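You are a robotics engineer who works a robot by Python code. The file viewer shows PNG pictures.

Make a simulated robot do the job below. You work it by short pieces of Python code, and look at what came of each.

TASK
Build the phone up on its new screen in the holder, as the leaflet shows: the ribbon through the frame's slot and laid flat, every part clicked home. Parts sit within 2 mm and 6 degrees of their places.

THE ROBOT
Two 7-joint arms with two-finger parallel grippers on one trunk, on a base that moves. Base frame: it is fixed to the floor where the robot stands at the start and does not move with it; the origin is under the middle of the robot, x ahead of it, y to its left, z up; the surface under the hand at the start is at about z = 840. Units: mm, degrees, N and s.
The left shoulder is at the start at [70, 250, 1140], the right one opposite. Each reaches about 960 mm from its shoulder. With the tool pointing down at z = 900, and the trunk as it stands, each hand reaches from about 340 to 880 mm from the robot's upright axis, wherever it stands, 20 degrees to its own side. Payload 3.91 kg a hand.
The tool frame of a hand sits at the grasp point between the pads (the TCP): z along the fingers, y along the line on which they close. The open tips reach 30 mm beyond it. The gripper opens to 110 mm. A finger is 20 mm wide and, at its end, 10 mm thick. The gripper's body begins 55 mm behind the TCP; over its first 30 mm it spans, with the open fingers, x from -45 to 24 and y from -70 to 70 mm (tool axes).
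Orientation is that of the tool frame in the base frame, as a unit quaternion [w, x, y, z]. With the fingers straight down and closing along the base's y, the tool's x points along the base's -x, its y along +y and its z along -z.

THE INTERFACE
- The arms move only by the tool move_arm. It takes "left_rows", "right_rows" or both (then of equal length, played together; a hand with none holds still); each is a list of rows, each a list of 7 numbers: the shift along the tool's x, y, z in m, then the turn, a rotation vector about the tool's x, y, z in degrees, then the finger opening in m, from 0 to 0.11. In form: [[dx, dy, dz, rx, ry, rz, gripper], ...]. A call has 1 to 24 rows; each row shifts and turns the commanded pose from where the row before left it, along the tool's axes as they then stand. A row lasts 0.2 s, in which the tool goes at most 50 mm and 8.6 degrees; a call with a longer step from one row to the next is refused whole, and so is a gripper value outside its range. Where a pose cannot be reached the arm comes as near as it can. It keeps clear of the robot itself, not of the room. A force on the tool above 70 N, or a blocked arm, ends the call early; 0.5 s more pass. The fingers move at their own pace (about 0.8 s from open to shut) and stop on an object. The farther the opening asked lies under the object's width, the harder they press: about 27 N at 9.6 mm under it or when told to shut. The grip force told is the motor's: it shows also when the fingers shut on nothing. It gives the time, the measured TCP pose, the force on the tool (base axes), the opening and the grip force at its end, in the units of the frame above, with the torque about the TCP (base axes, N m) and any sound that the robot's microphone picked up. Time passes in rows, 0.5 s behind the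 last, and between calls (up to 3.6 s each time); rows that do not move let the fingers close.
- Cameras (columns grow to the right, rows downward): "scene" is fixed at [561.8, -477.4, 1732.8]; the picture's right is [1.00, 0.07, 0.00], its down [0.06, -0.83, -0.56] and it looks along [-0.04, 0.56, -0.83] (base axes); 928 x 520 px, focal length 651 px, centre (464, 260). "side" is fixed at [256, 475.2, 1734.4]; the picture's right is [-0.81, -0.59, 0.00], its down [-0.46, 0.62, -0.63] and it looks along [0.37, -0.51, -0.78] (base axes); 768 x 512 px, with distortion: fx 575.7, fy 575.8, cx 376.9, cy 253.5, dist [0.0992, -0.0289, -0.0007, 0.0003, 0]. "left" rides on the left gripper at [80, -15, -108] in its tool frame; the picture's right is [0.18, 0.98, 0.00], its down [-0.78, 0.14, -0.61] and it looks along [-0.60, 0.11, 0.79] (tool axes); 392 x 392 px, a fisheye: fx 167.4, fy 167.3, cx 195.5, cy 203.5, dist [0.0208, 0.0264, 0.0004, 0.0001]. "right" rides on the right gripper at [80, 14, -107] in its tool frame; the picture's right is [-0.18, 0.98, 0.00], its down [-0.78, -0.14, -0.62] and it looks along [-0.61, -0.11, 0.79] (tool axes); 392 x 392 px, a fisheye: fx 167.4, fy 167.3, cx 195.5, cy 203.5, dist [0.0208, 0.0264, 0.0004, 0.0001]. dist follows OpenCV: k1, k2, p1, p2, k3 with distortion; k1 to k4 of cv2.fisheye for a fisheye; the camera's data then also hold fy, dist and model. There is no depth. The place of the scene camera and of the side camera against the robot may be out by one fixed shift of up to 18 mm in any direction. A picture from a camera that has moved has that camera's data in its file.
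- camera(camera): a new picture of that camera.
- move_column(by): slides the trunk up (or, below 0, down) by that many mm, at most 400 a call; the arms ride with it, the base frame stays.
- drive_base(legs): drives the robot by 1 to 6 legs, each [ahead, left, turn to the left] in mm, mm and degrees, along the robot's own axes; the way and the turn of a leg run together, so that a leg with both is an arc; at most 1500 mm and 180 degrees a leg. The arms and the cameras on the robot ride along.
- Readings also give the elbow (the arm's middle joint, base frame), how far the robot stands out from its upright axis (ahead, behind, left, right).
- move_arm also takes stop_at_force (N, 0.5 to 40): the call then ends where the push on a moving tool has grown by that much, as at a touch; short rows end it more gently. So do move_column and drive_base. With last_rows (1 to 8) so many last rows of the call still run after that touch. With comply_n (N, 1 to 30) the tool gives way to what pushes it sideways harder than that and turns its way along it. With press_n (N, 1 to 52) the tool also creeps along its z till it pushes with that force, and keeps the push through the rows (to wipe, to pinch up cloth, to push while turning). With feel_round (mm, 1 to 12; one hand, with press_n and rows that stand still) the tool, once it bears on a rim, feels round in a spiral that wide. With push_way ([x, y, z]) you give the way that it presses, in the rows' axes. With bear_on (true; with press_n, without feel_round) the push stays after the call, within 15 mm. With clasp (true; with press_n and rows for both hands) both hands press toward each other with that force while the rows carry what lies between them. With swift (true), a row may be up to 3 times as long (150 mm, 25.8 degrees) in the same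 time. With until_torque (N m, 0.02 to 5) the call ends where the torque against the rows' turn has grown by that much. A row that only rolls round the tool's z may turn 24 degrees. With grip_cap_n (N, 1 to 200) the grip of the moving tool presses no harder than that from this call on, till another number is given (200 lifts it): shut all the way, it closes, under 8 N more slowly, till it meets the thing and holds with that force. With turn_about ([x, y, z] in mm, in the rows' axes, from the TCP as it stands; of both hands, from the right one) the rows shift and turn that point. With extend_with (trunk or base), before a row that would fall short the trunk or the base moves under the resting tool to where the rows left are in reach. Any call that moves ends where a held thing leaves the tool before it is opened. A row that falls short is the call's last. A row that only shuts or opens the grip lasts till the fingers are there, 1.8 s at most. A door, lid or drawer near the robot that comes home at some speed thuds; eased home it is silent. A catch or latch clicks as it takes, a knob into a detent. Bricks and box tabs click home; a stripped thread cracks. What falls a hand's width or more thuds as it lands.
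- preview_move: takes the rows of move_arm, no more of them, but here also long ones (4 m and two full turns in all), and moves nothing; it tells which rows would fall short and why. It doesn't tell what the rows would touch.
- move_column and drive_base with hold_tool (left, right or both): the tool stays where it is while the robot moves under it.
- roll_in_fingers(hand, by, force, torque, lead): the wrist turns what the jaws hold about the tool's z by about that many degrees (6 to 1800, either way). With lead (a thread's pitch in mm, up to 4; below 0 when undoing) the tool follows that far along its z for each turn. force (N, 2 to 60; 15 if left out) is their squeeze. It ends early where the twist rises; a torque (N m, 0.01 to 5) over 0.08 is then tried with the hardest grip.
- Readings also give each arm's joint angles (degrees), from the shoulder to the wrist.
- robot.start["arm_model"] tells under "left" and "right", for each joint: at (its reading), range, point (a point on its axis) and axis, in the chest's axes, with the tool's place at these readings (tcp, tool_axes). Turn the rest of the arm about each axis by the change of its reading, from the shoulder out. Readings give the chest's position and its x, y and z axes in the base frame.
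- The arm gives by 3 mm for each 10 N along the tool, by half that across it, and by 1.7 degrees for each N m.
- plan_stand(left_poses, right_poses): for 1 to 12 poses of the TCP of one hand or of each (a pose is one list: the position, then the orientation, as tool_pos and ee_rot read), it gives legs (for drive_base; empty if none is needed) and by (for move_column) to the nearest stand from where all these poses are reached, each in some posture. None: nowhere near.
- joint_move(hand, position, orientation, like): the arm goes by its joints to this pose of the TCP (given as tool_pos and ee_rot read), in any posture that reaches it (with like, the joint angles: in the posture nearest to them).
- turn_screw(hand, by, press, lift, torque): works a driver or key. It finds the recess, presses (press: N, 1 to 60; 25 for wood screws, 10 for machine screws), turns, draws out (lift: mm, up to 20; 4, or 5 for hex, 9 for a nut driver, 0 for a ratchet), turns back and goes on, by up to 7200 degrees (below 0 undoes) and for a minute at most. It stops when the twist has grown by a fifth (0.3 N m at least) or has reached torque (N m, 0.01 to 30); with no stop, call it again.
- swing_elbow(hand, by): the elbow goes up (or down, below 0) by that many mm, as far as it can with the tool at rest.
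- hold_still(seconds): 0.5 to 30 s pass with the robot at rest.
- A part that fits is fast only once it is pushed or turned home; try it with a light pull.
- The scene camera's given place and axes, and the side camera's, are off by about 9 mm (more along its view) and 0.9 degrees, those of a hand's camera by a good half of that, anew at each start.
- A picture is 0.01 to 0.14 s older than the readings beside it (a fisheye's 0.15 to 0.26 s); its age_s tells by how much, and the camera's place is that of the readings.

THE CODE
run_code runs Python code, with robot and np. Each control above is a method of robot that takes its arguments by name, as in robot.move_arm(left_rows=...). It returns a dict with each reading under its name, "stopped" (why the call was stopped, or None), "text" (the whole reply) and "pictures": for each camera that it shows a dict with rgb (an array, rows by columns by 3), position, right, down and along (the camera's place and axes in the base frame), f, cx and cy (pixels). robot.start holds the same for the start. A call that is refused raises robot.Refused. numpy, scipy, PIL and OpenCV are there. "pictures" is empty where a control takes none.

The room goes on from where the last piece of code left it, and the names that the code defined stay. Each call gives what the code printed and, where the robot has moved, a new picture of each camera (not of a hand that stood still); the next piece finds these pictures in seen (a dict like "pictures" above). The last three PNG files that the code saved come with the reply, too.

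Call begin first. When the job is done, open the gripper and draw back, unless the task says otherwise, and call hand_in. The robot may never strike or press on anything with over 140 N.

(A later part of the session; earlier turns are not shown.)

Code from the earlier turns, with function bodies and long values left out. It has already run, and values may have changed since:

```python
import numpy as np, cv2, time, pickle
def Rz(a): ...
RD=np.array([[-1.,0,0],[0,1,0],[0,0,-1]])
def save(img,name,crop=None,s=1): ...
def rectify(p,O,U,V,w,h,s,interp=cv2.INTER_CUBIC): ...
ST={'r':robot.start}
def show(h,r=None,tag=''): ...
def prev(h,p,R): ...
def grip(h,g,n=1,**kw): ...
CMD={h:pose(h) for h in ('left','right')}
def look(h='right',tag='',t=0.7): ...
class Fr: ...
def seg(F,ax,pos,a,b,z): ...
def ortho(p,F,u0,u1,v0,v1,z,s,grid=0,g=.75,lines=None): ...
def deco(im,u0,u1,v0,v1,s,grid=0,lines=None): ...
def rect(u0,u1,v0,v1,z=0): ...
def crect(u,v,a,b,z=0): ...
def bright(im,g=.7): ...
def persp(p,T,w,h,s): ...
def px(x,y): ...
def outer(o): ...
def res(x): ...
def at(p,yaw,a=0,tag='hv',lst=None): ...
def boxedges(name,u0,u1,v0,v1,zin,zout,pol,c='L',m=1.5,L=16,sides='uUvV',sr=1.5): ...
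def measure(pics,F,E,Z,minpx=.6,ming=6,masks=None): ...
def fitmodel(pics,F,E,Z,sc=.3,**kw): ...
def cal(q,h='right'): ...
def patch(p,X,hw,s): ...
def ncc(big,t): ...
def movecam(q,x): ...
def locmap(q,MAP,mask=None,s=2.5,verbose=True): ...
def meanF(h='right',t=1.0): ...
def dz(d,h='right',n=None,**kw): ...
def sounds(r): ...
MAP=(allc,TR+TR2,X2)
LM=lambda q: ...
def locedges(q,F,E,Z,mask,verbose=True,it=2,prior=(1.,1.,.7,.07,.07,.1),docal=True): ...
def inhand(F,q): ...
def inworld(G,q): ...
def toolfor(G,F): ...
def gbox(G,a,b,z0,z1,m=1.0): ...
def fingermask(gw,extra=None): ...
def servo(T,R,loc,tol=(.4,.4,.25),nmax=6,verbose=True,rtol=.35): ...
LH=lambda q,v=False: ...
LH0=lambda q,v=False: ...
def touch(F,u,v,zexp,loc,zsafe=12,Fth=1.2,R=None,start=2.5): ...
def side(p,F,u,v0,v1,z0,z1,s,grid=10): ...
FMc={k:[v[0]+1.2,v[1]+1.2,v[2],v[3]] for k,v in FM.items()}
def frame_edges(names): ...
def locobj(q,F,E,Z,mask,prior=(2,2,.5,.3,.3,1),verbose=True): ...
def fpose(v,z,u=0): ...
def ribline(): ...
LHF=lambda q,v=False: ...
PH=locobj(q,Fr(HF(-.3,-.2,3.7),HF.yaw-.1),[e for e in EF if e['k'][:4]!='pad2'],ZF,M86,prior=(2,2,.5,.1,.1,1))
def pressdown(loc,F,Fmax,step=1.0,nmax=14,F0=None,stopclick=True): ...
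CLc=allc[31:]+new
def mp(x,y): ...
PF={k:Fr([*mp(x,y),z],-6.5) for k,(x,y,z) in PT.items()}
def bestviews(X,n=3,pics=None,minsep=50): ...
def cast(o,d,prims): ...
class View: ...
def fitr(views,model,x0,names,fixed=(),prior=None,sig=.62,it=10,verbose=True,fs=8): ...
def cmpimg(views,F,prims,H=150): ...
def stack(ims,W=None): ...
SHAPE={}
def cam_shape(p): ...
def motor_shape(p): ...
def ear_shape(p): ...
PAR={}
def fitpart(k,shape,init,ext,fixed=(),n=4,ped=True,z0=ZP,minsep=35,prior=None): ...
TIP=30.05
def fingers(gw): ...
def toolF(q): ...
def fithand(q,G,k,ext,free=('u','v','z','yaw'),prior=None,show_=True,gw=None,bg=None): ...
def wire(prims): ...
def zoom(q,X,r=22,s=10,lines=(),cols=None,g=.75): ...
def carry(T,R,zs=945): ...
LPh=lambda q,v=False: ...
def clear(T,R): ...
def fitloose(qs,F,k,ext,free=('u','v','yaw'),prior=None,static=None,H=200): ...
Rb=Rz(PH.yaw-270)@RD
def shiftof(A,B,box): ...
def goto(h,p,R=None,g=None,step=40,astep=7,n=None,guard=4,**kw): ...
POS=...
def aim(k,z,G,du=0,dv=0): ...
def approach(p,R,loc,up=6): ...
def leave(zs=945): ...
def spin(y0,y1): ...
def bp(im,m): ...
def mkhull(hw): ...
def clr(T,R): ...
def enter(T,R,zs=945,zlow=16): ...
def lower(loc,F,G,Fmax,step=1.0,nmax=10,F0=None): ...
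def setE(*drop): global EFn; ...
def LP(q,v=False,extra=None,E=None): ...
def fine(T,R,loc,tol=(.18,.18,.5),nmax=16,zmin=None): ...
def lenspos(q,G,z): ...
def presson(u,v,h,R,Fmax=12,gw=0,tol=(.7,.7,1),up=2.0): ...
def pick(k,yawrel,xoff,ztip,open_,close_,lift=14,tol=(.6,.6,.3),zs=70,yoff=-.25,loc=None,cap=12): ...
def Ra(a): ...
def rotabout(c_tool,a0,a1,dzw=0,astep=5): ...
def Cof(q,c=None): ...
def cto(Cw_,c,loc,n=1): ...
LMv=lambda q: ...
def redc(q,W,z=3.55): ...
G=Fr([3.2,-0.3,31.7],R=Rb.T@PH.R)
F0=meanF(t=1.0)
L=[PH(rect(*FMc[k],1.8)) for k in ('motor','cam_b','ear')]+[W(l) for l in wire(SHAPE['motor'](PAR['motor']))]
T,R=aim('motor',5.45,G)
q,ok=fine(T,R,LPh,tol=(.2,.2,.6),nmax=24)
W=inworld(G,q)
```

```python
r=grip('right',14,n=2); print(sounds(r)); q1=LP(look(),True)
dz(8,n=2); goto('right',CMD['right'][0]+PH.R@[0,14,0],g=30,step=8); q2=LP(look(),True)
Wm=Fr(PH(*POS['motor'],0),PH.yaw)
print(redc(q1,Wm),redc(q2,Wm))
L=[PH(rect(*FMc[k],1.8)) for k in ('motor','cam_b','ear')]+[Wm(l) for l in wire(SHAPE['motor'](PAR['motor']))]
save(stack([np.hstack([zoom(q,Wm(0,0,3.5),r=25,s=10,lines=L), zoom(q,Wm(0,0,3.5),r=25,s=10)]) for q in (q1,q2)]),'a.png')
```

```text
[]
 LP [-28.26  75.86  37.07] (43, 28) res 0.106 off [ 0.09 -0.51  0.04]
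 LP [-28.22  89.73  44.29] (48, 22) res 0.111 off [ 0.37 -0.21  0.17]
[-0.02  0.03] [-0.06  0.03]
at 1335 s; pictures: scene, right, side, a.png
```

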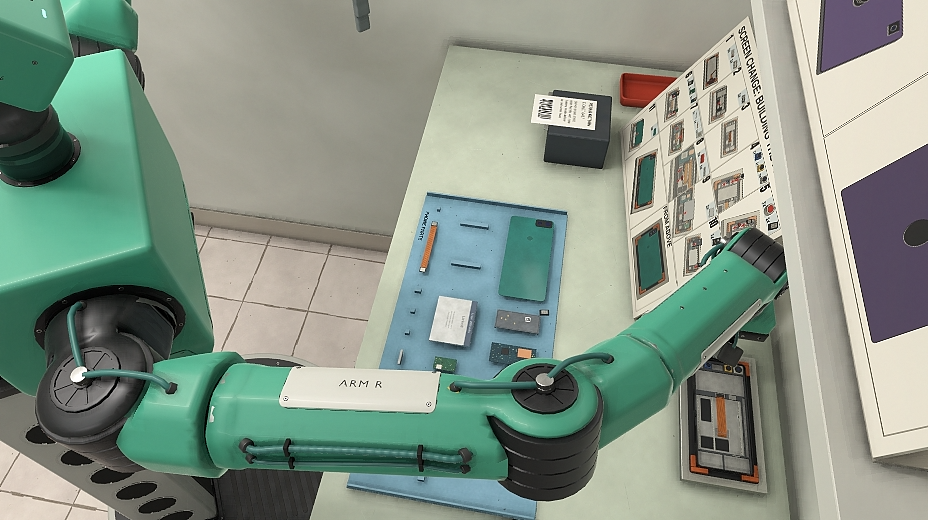

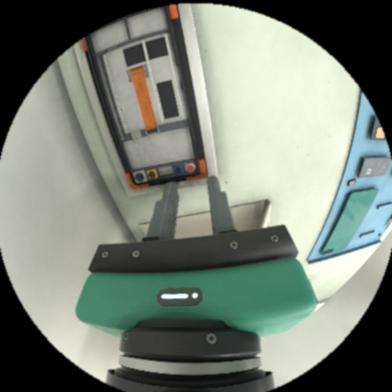

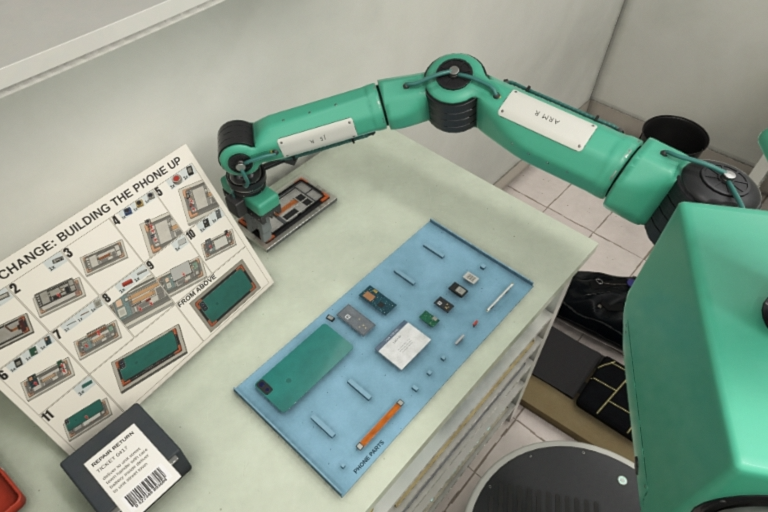

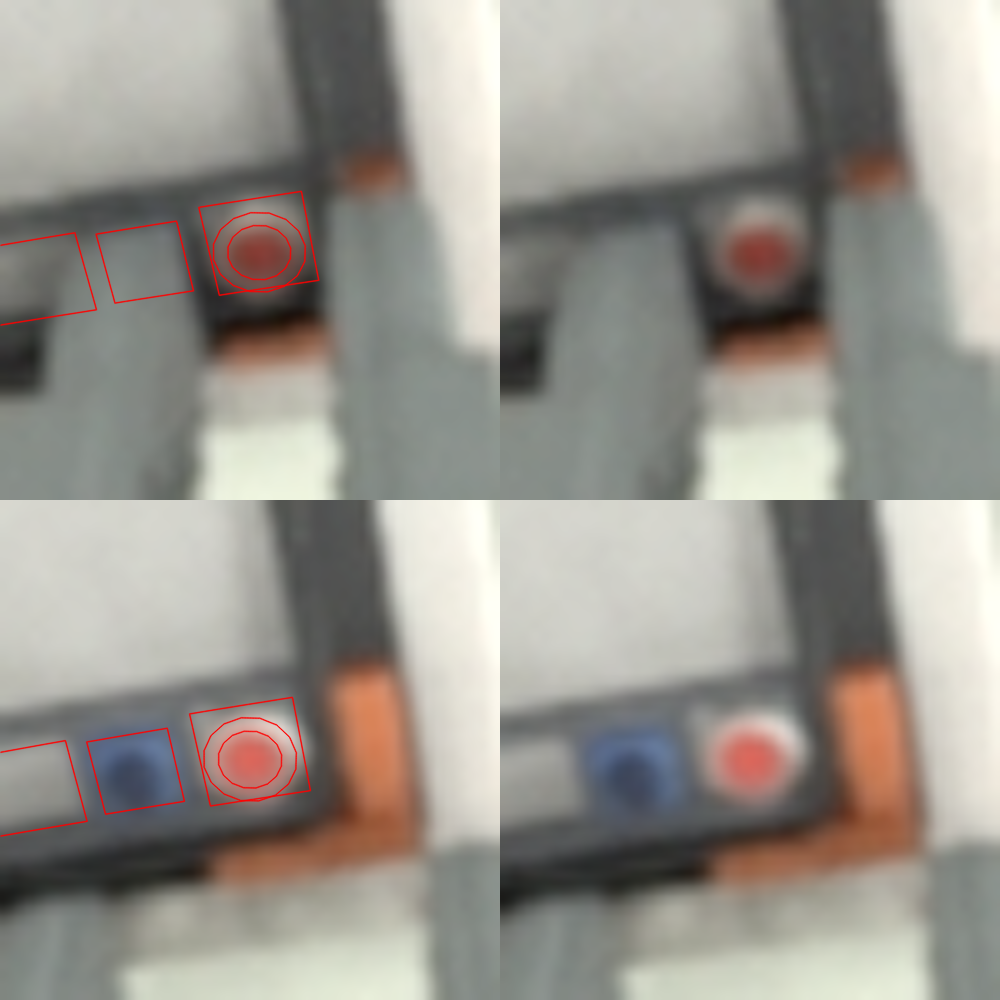

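```python
setE('n_rib','cam_b','cam_y','cam_s','motor')
gw=30
# far finger (-y side, +u) centre at u=-27.3
uT=-27.3-(gw/2+5)-0.25; vT=67.5
print(clr(PH(uT,vT,TIP+3),Rb),clr(PH(uT,vT,TIP+12),Rb))
q=LP(look()); off=CMD['right'][0]-q['Tp']
goto('right',PH(uT,vT,TIP+12)+off,g=gw,step=10)
q=servo(PH(uT,vT,TIP+8),Rb,LP,tol=(.7,.7,1),rtol=.7)
print(PH.inv(q['Tp']),q['nuv'],q['gw'])
Ft=toolF(q); L=[Ft(crect(0,-(gw/2+5)-.25,20,10,TIP))]; L.append(PH(np.c_[PH.inv(L[0])[:,:2],np.full(5,3.55)]))
save(np.hstack([zoom(q,PH(-27,68,4),r=30,s=8,lines=L), zoom(q,PH(-27,68,4),r=30,s=8)]),'a.png')
```

```text
(np.float64(34.6976903039054), np.float64(83.51919653627318)) (np.float64(35.97216871872927), np.float64(83.5191965362731))
  servo 0 err [ 0.09  0.19 -4.15] rot [ 0.26 -0.04  0.33]
  servo 1 err [ 0.27 -0.5  -0.17] rot [0.22 0.   0.3 ]
[-47.87  67.97  38.22] (44, 29) 30.1
at 1339 s; pictures: scene, right, side, a.png
```

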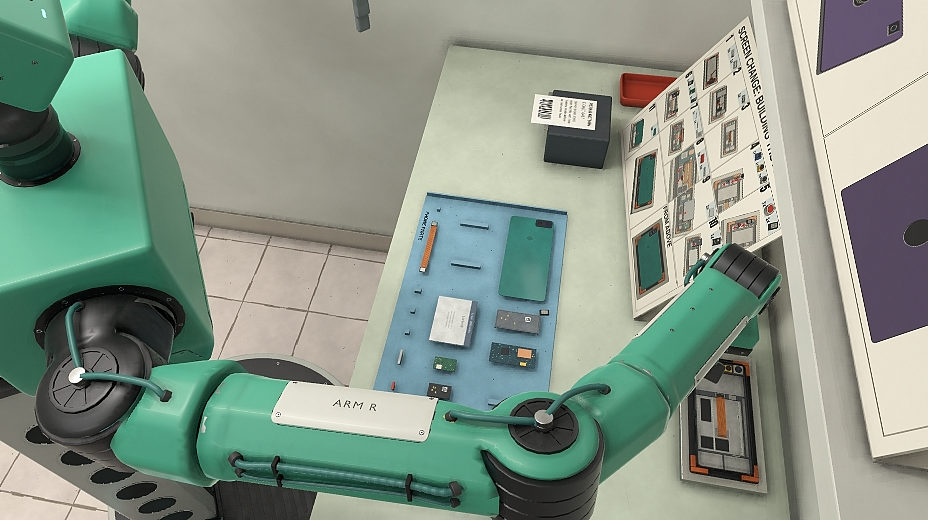

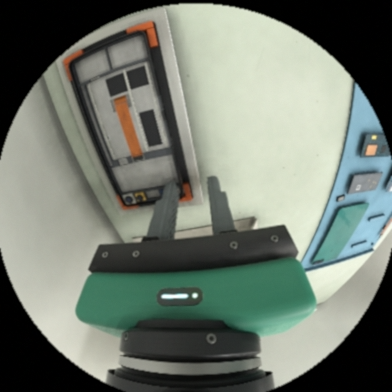

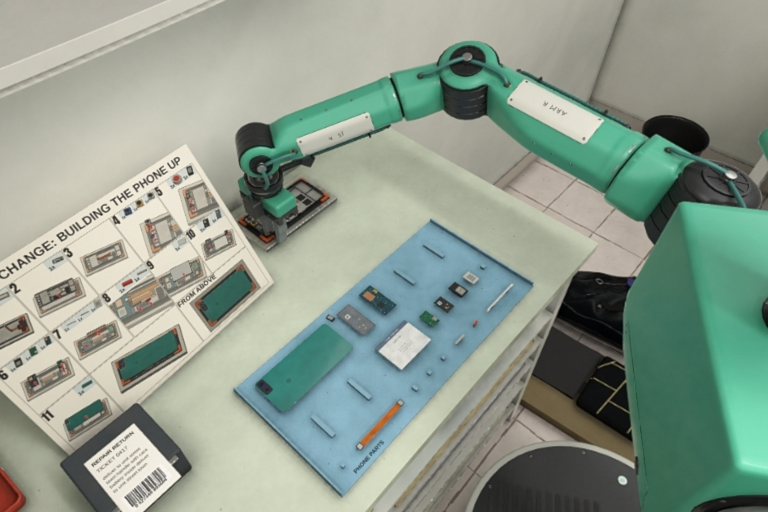

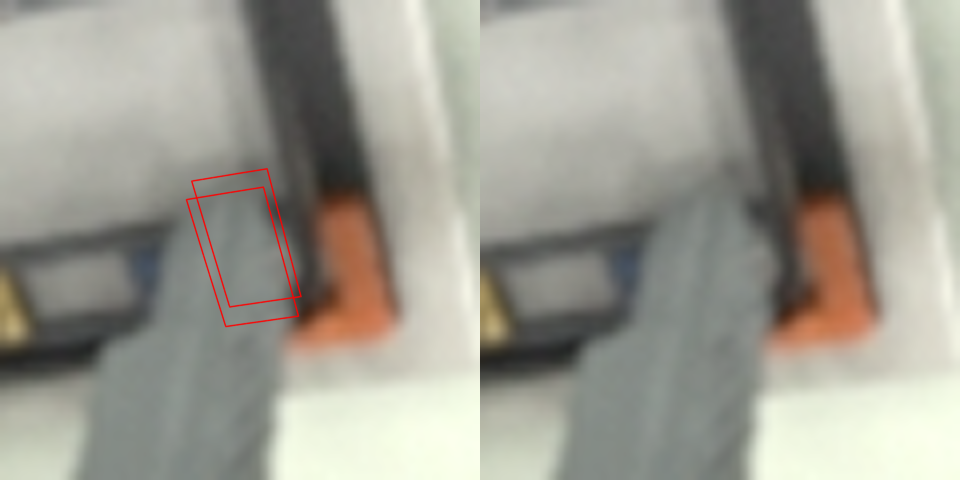

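```python
q,d=pressdown(LP,PH,7); dz(d+4,n=2)
goto('right',CMD['right'][0]+PH.R@[25,20,0],step=10); q2=LP(look(),True); print(redc(q2,Wm))
L=[PH(rect(*FMc[k],1.8)) for k in ('motor','cam_b','ear')]+[Wm(l) for l in wire(SHAPE['motor'](PAR['motor']))]
save(np.hstack([zoom(q2,Wm(0,0,3.5),r=25,s=10,lines=L), zoom(q2,Wm(0,0,3.5),r=25,s=10)]),'a.png')
```

```text
tip [-47.89  67.68   8.18] F [ 0.02 -0.01  0.03] T [-0.02, 0.03, 0.03] []
  tip [-47.86  67.32   6.26] F [ 0.23 -0.15  0.1 ] T [-0.02, -0.01, -0.01] []
  tip [-47.05  68.26   5.28] F [0.52 0.13 0.25] T [-0.03, 0.03, 0.0] []
  tip [-47.03  68.24   5.26] F [0.15 0.05 0.22] T [0.0, -0.02, 0.02] []
  tip [-48.01  67.64   4.28] F [0.51 0.26 0.99] T [-0.01, -0.01, 0.03] []
  tip [-47.71  67.85   4.54] F [ 1.47 -0.46  2.67] T [-0.01, -0.11, -0.02] ['heard: snap']
 LP [-23.13  87.85  41.52] (47, 27) res 0.100 off [ 1.44 -0.27 -0.08]
[0.09 0.24]
at 1351 s; pictures: scene, right, side, a.png
```

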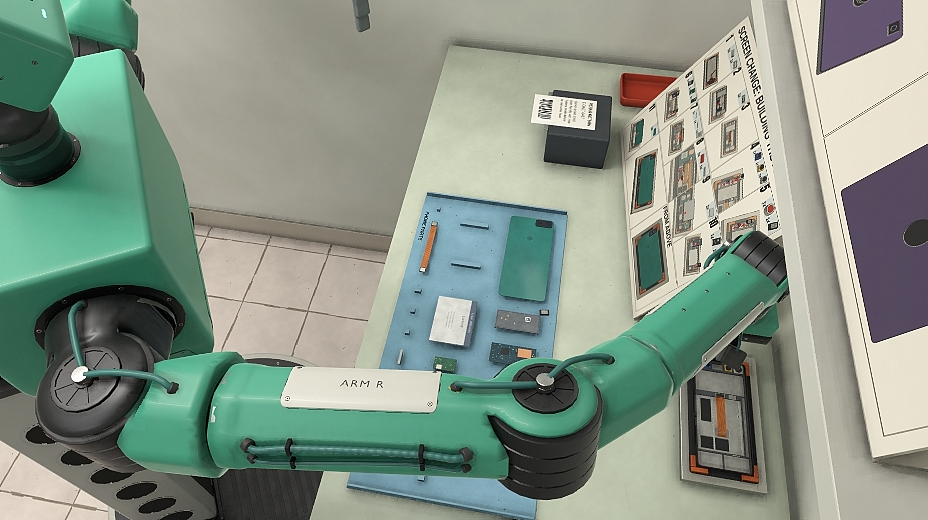

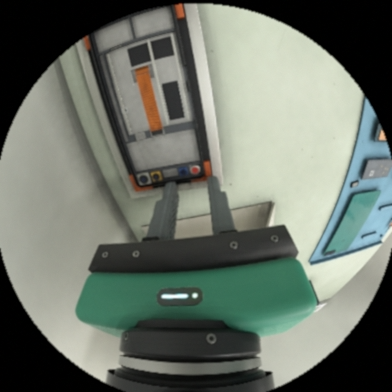

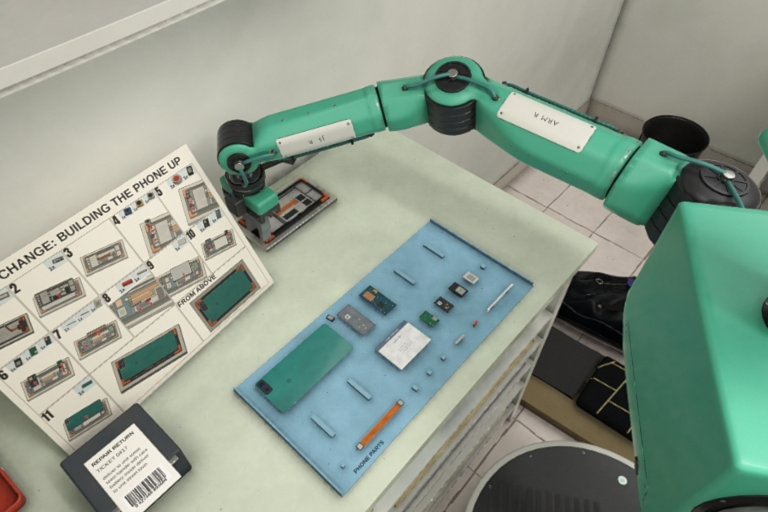

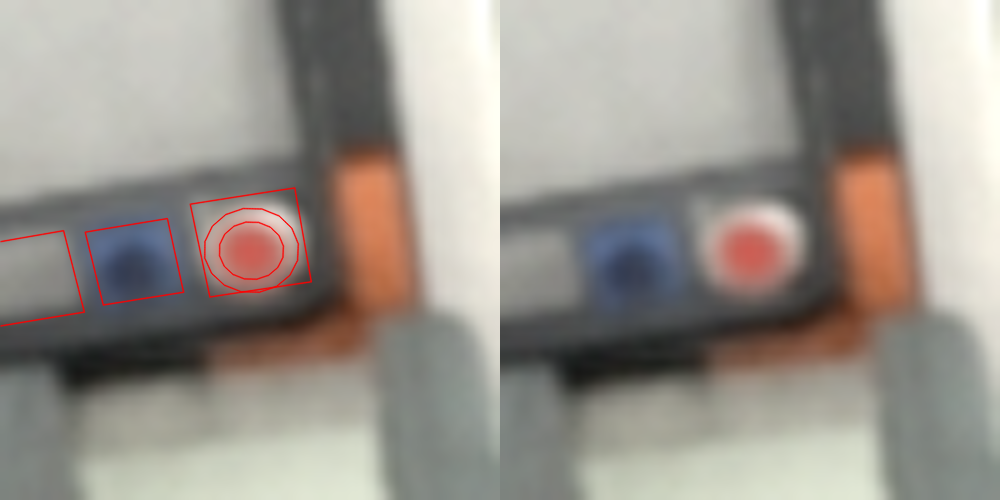

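```python
leave()
F=PF['ear']; ims=[]
for i in bestviews(F.o,3,minsep=35):
    ims.append(np.vstack([ortho(CLc[i],F,-35,25,-30,30,z,6,grid=10,lines=[crect(0,0,14.5,8.5)]) for z in (3.8,8.0)])); print(i,F.inv(CLc[i]['position']))
save(np.hstack(ims),'a.png')
save(np.hstack([bright(persp(CLc[i],F(0,0,2),50,50,8)) for i in bestviews(F.o,3,minsep=35)]),'b.png')
```

```text
37 [ 32.78 -13.02  83.6 ]
16 [-24.52  46.32  79.32]
41 [-59.53   7.65  83.76]
at 1355 s; pictures: scene, right, side, a.png, b.png
```

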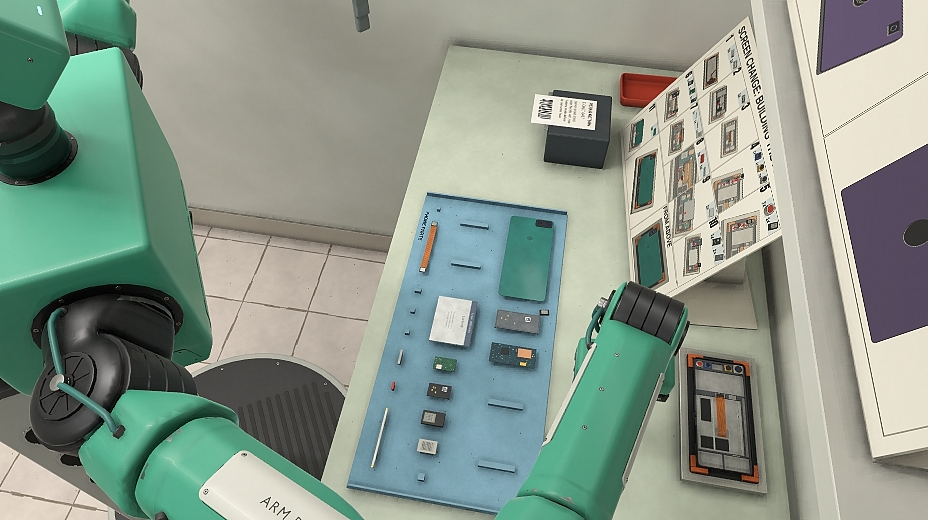

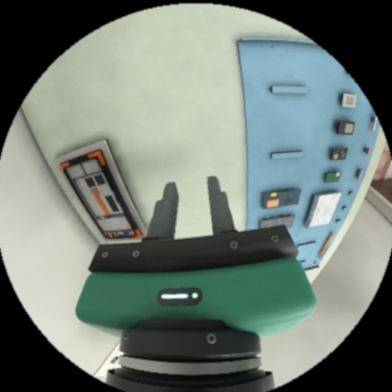

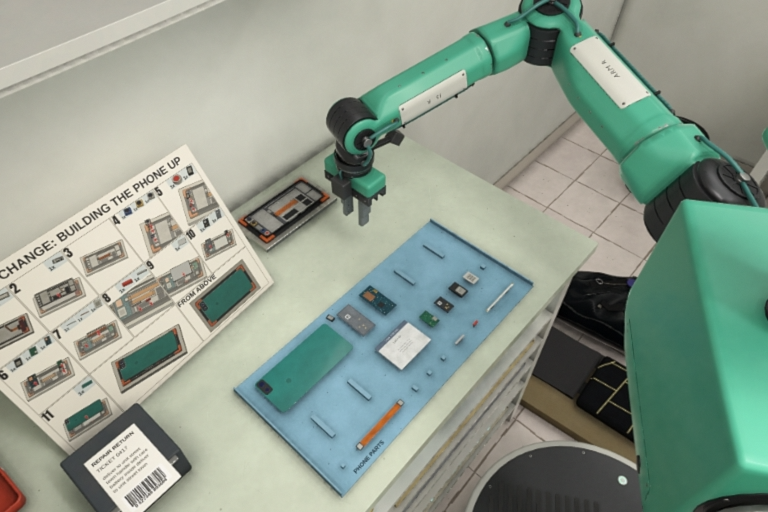

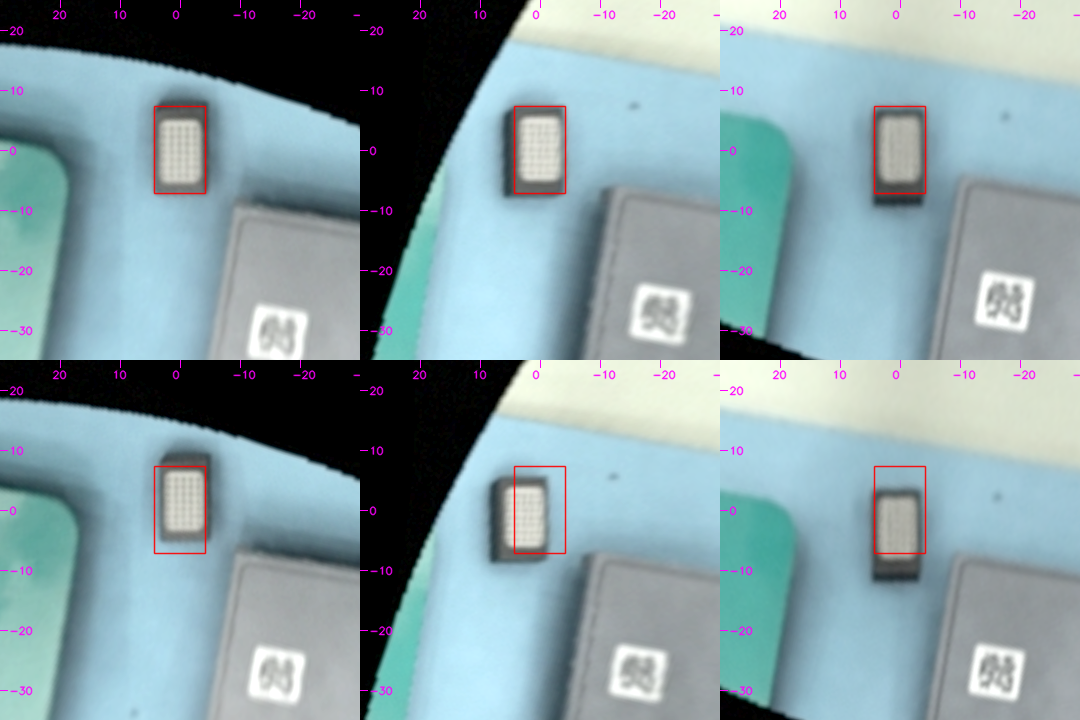

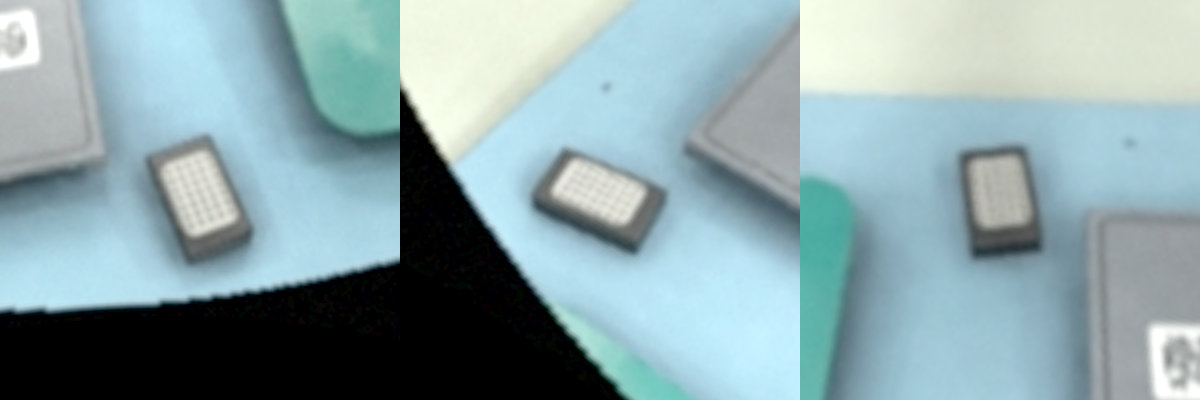

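```python
F=PF['ear']; R=Rz(F.yaw+90)@RD; xoff=5.2; T=F(0,0,1.8+TIP)-R@[xoff,-.25,0]
print(T,prev('right',T+[0,0,60],R)); print(prev('right',T,R)); print(ST['r']['right_joint_angles'] if 'right_joint_angles' in ST['r'] else [k for k in ST['r']])
print(clr(T,R),clr(T+[0,0,60],R))
```

```text
[672.8   54.3  875.97] every row is in reach
every row is in reach
['stopped', 'text', 'time_s', 'left_tool_pos', 'left_ee_rot', 'left_ft_force', 'left_wrist_torque', 'left_gripper_width', 'left_grasp_force', 'left_joint angles', 'left_elbow', 'right_tool_pos', 'right_ee_rot', 'right_ft_force', 'right_wrist_torque', 'right_gripper_width', 'right_grasp_force', 'right_joint angles', 'right_elbow', "right joints allow a turn about the tool's z of", 'trunk travel left (down, up)', 'robot x, y, heading', 'stands out', 'chest position', 'chest axes', 'pictures']
(np.float64(115.60363184131793), np.float64(299.6108878911246)) (np.float64(144.59086585672827), np.float64(299.6011604815267))
at 1355 s; pictures: scene, side
```

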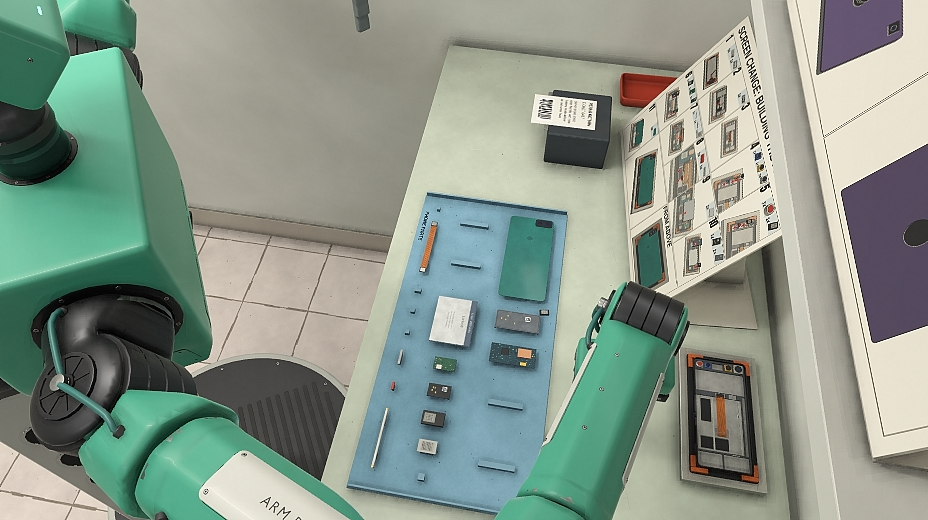

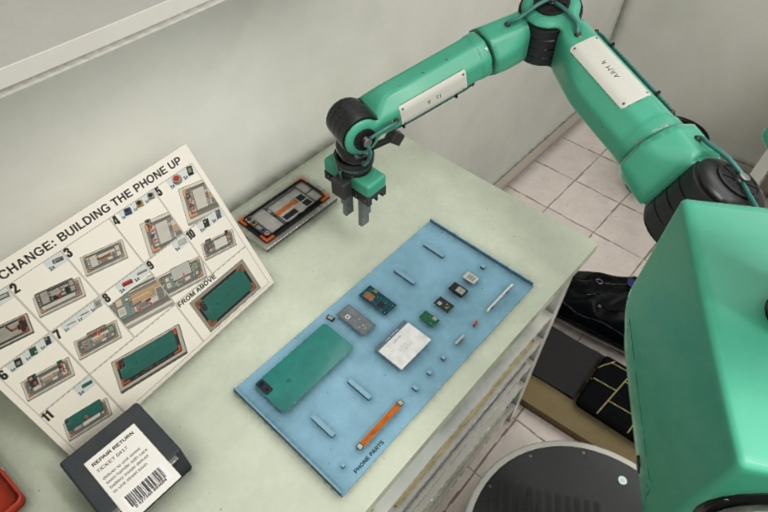

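```python
goto('right',T+[0,0,69],R,g=20,step=30); goto('right',T+[0,0,18],step=15)
q=locmap(look(),MAP); goto('right',CMD['right'][0]+T+[0,0,12]-q['Tp'],step=5)
q=servo(T+[0,0,12],R,LM,tol=(.6,.6,1),rtol=.5); show('right'); print(ST['r']['right_joint angles'],ST['r']["right joints allow a turn about the tool's z of"])
def fing(T,R,gw,z=None):
    Ft=Fr(T,R=R); return [Ft(crect(0,s*(gw/2+5)-.25,20,10,TIP)) for s in (1,-1)]
L=[F(l) for l in wire(SHAPE['ear'](PAR['ear']))]+fing(T+[0,0,6],R,20)
save(np.hstack([zoom(q,F(0,0,3),r=35,s=7,lines=L), zoom(q,F(0,0,3),r=35,s=7)]),'a.png')
```

```text
loc n 80 med 0.29 Tp [670.34  53.66 894.1 ] corr [-0.05 -0.25  0.02 -0.   -0.05  0.01] cmd-Tp [ 2.46  0.63 -0.13]
  servo 0 err [-0.72  0.6   0.11] rot [ 0.09 -0.36  0.35]
  servo 1 err [-0.13 -0.79  0.37] rot [ 0.09 -0.36  0.37]
  servo 2 err [0.11 0.3  0.22] rot [ 0.1  -0.37  0.37]
 right p [673.3  53.3 888. ] rot [ 0.26  0.38 92.75] F [-0.1 -0.6  0.6] w 20.7 g 0.0 |  
Traceback (most recent call last):
  File "code103", line 3, in <module>
    q=servo(T+[0,0,12],R,LM,tol=(.6,.6,1),rtol=.5); show('right'); print(ST['r']['right_joint angles'],ST['r']["right joints allow a turn about the tool's z of"])
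                                                                                                       ~~~~~~~^^^^^^^^^^^^^^^^^^^^^^^^^^^^^^^^^^^^^^^^^^^^^^^^^^^
KeyError: "right joints allow a turn about the tool's z of"
at 1363 s; pictures: scene, right, side
```

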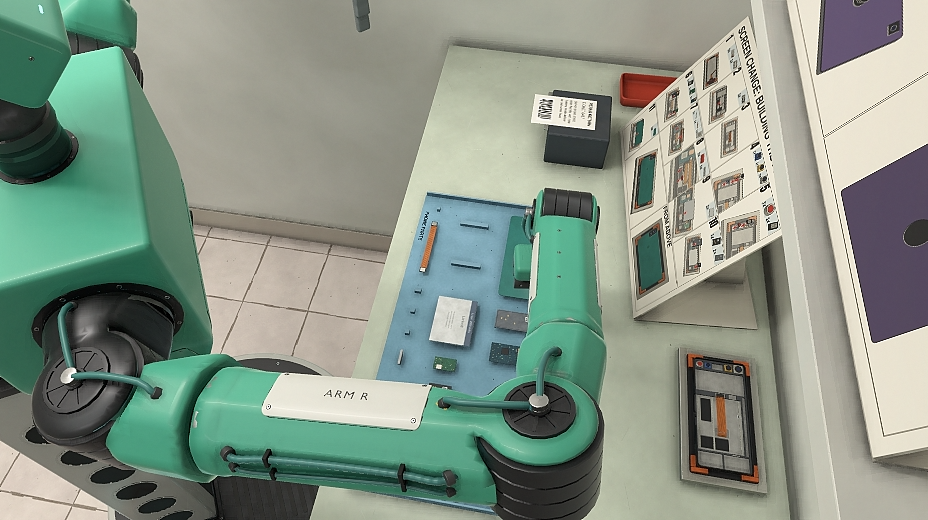

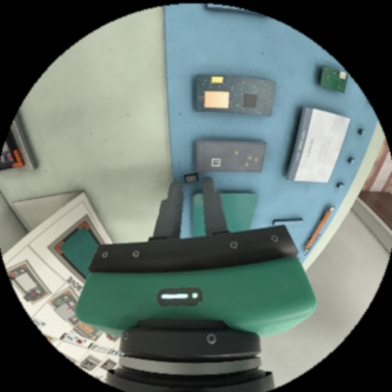

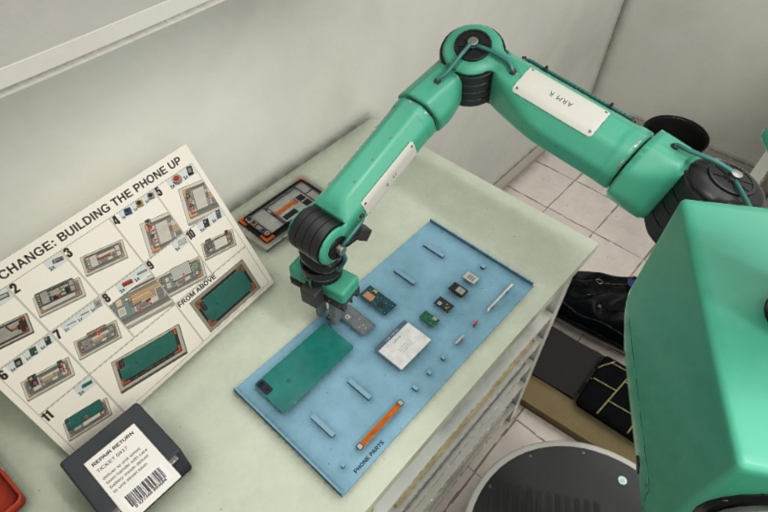

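```python
def fing(T,R,gw,z=None):
    Ft=Fr(T,R=R); return [Ft(crect(0,s*(gw/2+5)-.25,20,10,TIP)) for s in (1,-1)]
L=[F(l) for l in wire(SHAPE['ear'](PAR['ear']))]+fing(T+[0,0,6],R,20)
save(np.hstack([zoom(q,F(0,0,3),r=35,s=7,lines=L), zoom(q,F(0,0,3),r=35,s=7)]),'a.png'); print(ST['r']['right_joint angles'])
```

```text
[101.6, 33.4, -115.2, 97.5, -82.2, 70.4, 172.8]
at 1363 s; pictures: a.png
```

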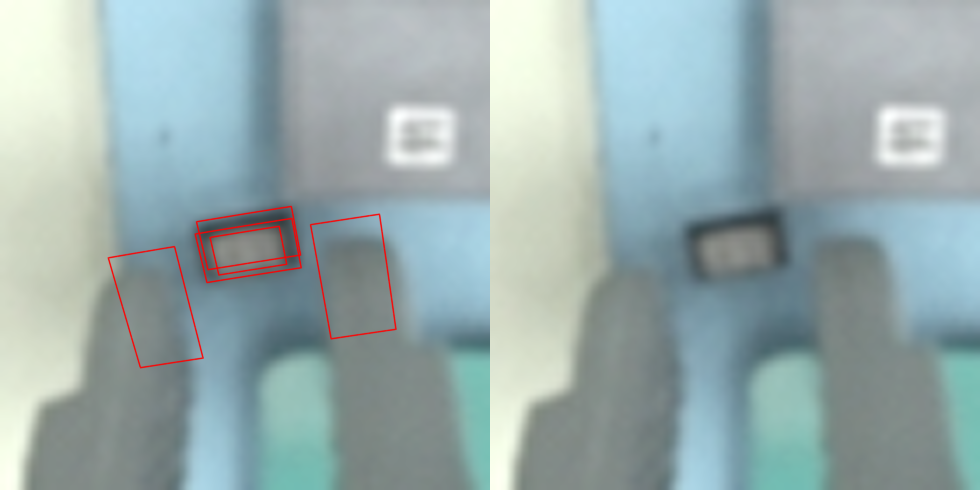

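```python
F0=meanF(t=1.2)
goto('right',CMD['right'][0]+T+[0,0,5]-q['Tp'],step=3); q=LM(look()); print(T-q['Tp'],meanF(t=.8)-F0)
goto('right',CMD['right'][0]+T+[0,0,1]-q['Tp'],step=3); q=LM(look()); print(T-q['Tp'],meanF(t=.8)-F0)
q,d=pressdown(LM,F,1.2,nmax=6,F0=F0)
zm=q['Tp'][2]-TIP; print('mat',zm)
dz(3,n=2); q=LM(look()); print(T-q['Tp'])
Fe,im=fitloose([q],F,'ear',(16,10,0,4),static=(toolF(q),fingers(q['gw']))); print(Fe); save(im,'a.png')
```

```text
[ 0.05 -0.57 -4.81] [-0.11  0.15  0.25]
[ 0.71 -0.25 -1.04] [ 0.   -0.07 -0.11]
  tip [-0.2   5.45  2.11] F [ 0.3   0.03 -0.21] T [0.0, -0.02, -0.03] []
  tip [0.14 5.34 0.42] F [ 0.21 -0.08  0.21] T [-0.01, 0.04, 0.02] []
  tip [-0.06  5.32  0.33] F [ 0.62 -0.07  1.44] T [0.05, -0.04, 0.03] []
mat 844.4529227719813
[ 0.35  0.14 -1.15]
 fit rms 4.6 {'u': -0.01, 'v': 0.15, 'yaw': 0.4}
Fr([673.31  49.27 844.12] yaw 3.51)
at 1374 s; pictures: scene, right, side, a.png
```

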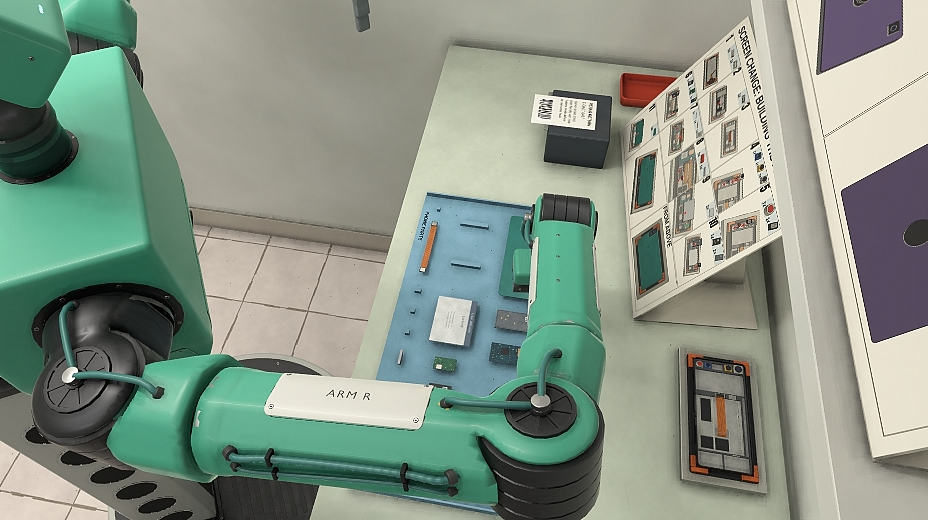

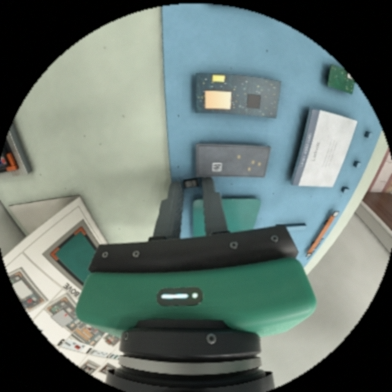

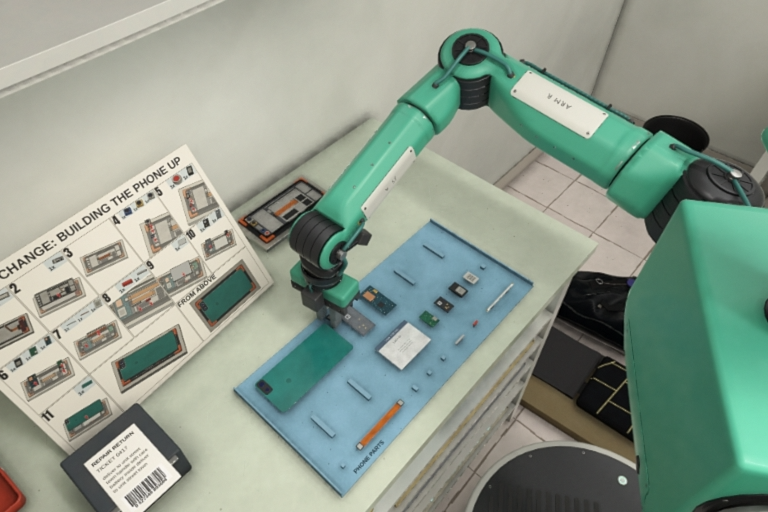

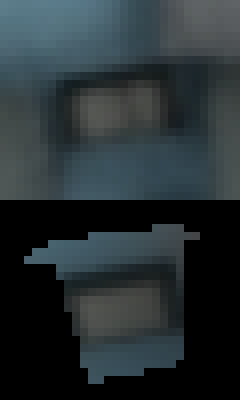

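```python
Fe=Fr([673.32,49.2,844.45],3.3); T=Fe(0,0,1.45+TIP)-R@[xoff,-.25,0]
q,ok=fine(T,R,LM,tol=(.8,.6,.3),nmax=10)
r=grip('right',0,n=3,grip_cap_n=5); q0=LM(look()); show('right'); G=inhand(Fe,q0); print('G',G.o,'tips above bottom',G.o[2]-TIP)
dz(16,n=5); q1=LM(look()); show('right')
PAR['ear']['H']=3.55
ims=[]
for qq in (q0,q1):
    W=inworld(G,qq); ims.append(np.hstack([zoom(qq,W(0,0,3),r=22,s=10,lines=[W(l) for l in wire(SHAPE['ear'](PAR['ear']))]),zoom(qq,W(0,0,3),r=22,s=10)]))
save(stack(ims),'a.png')
```

```text
fine 0 [ 0.36  0.2  -1.11];  fine 1 [-0.29  0.17 -0.13];
  ok [-0.28  0.18 -0.15]
 right p [673.   53.6 874.7] rot [ 0.13  0.64 92.84] F [-0.1  0.   0.7] w 14.6 g 6.2 |  
G [ 4.67 -0.22 31.39] tips above bottom 1.3422379474820545
 right p [672.8  55.1 891.9] rot [ 0.13  0.77 92.84] F [-0.3 -0.2 -0.3] w 14.6 g 5.5 |
at 1383 s; pictures: scene, right, side, a.png
```

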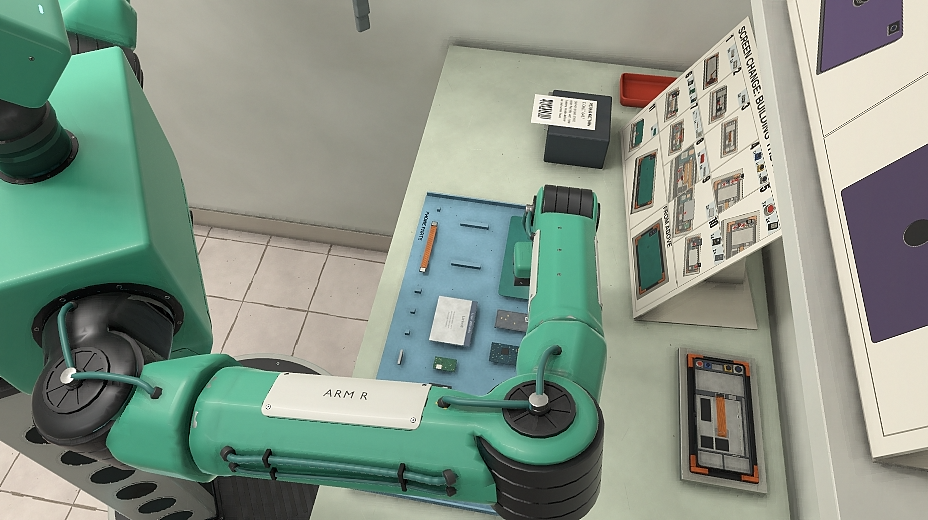

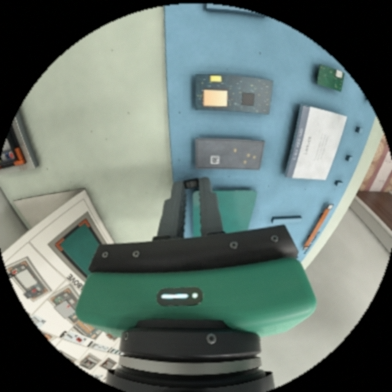

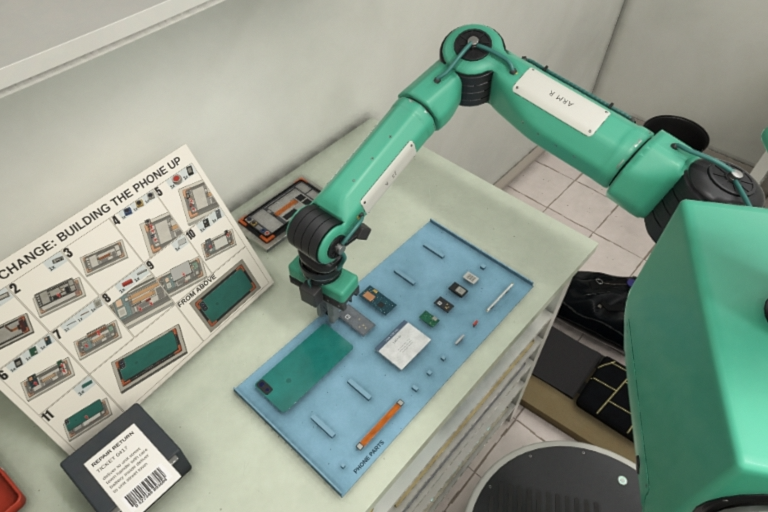

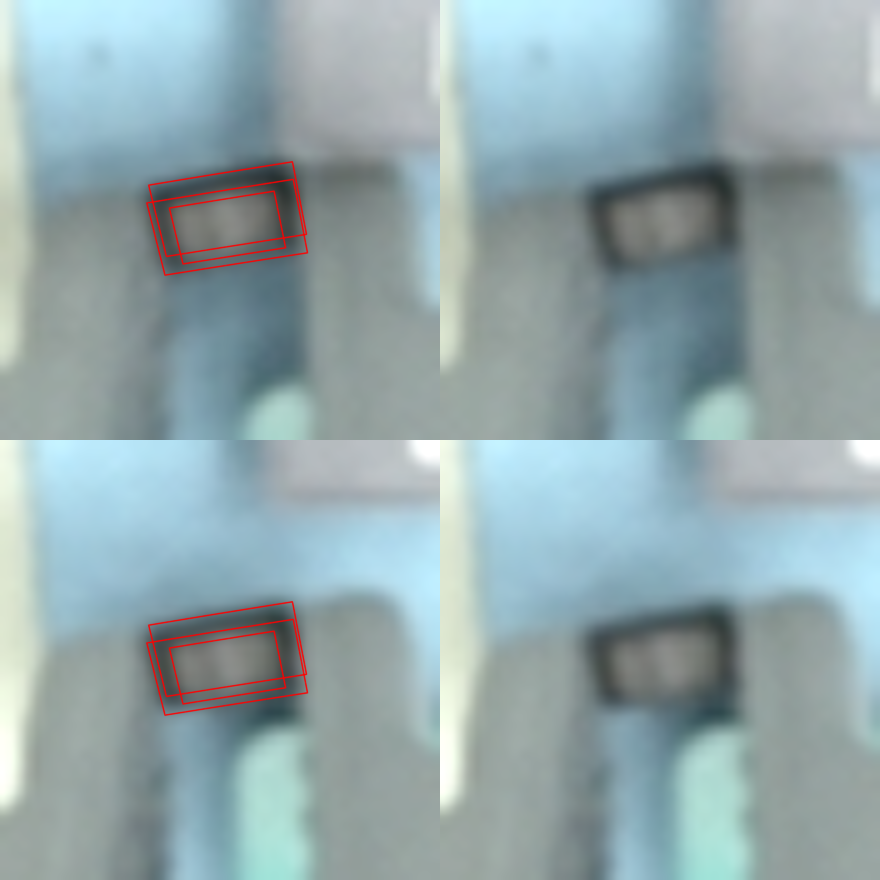

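```python
G=Fr(G.o,R=Rb.T@PH.R)
enter(PH(-2,52,TIP+12),Rb,zlow=12)
LPh=lambda q,v=False:LP(q,v,extra=[gbox(G,14.6,8.6,0,3.6)])
q=LPh(look(),True); G1,im=fithand(q,G,'ear',(15,9,0,3.6),free=('u','v','yaw')); print(G1)
q=touch(PH,-2,52,1.3,LPh,zsafe=9,Fth=.9,start=3)
q=LPh(look(),True); G2,im2=fithand(q,G,'ear',(15,9,0,3.6),free=('u','v','yaw')); print(G2); save(np.hstack([im,im2]),'a.png'); show('right')
```

```text
LP [-3.11 50.7  41.14] (52, 27) res 0.098 off [-0.59 -1.47  0.36]
 fit rms 3.8 {'u': 0.08, 'v': -0.56, 'yaw': 3.27}
Fr([ 5.23 -0.3  31.39] yaw -93.27)
touch (-2, 52) tip [-2.78 51.89  1.04] F [0.21 0.19 1.84] T [-0.01, 0.02, 0.0] []
 LP [-1.47 51.58 39.24] (52, 30) res 0.116 off [ 0.2  -0.42  0.66]
 fit rms 3.6 {'u': 0.11, 'v': -0.62, 'yaw': 1.85}
Fr([ 5.29 -0.33 31.39] yaw -91.85)
 right p [924.6 -54.8 894.1] rot [ 0.25  0.13 83.51] F [ 0.  -0.9 -1. ] w 14.6 g 5.7 |
at 1402 s; pictures: scene, right, side, a.png
```

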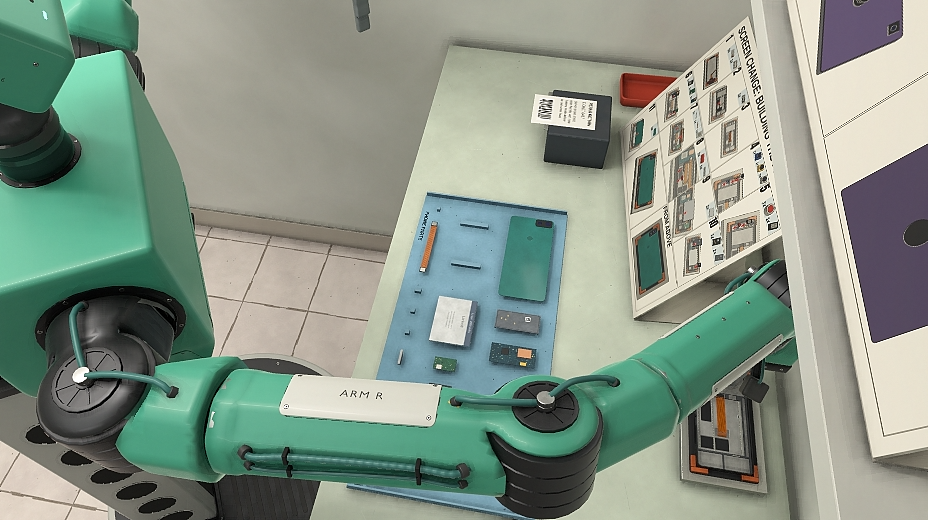

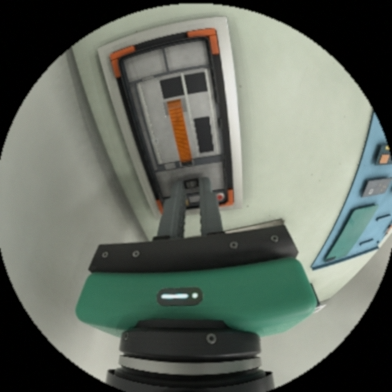

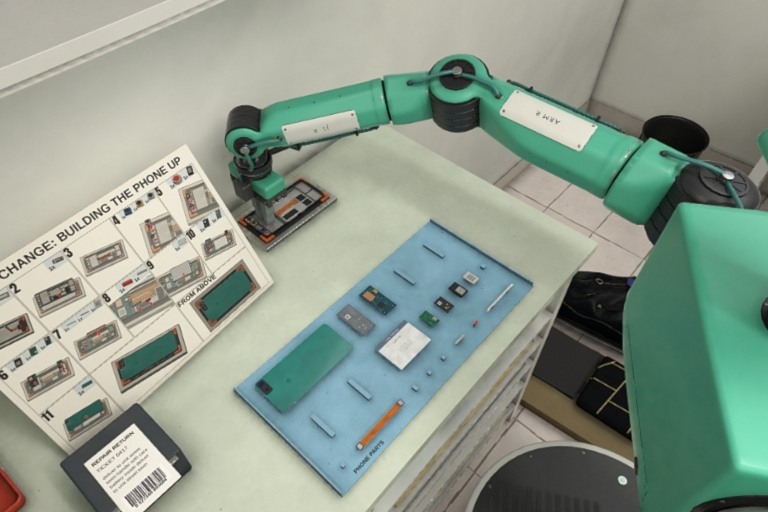

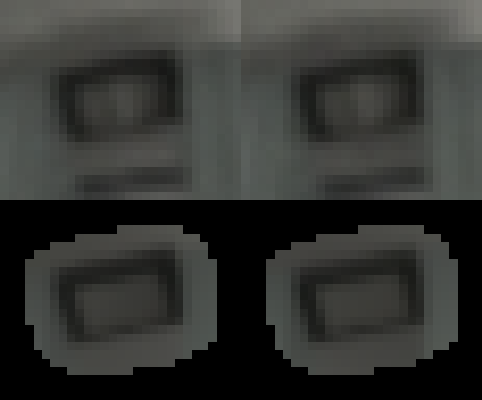

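```python
ims=[]
qs=[q0,q1,q,LPh(look())]
for qq in qs:
    W=inworld(G,qq); pr=SHAPE['ear'](PAR['ear']); v=View(qq,W,(15,9,0,3.6),static=(toolF(qq),fingers(14.5)),margin=3)
    model=lambda p:(Fr(W(p['u'],p['v'],0),R=W.R@Rz(p['yaw'])),pr)
    p=fitr([v],model,[0,0,0],['u','v','yaw'],())
    im=rectify(qq,W(10,8,3.55),-W.R[:,1],-W.R[:,0],16,20,14); im=deco(bright(im),-10,10,-8,8,14,2,[crect(0,0,14.5,8.5),crect(0,0,10.4,6.6)]); ims.append(im)
save(np.hstack(ims),'a.png')
```

```text
fit rms 4.3 {'u': 0.21, 'v': -0.36, 'yaw': 3.4}
 fit rms 6.2 {'u': 0.1, 'v': -0.37, 'yaw': -2.66}
 fit rms 3.6 {'u': 0.12, 'v': -0.68, 'yaw': 1.21}
 fit rms 3.6 {'u': 0.06, 'v': -0.72, 'yaw': 1.8}
at 1402 s; pictures: scene, side, a.png
```

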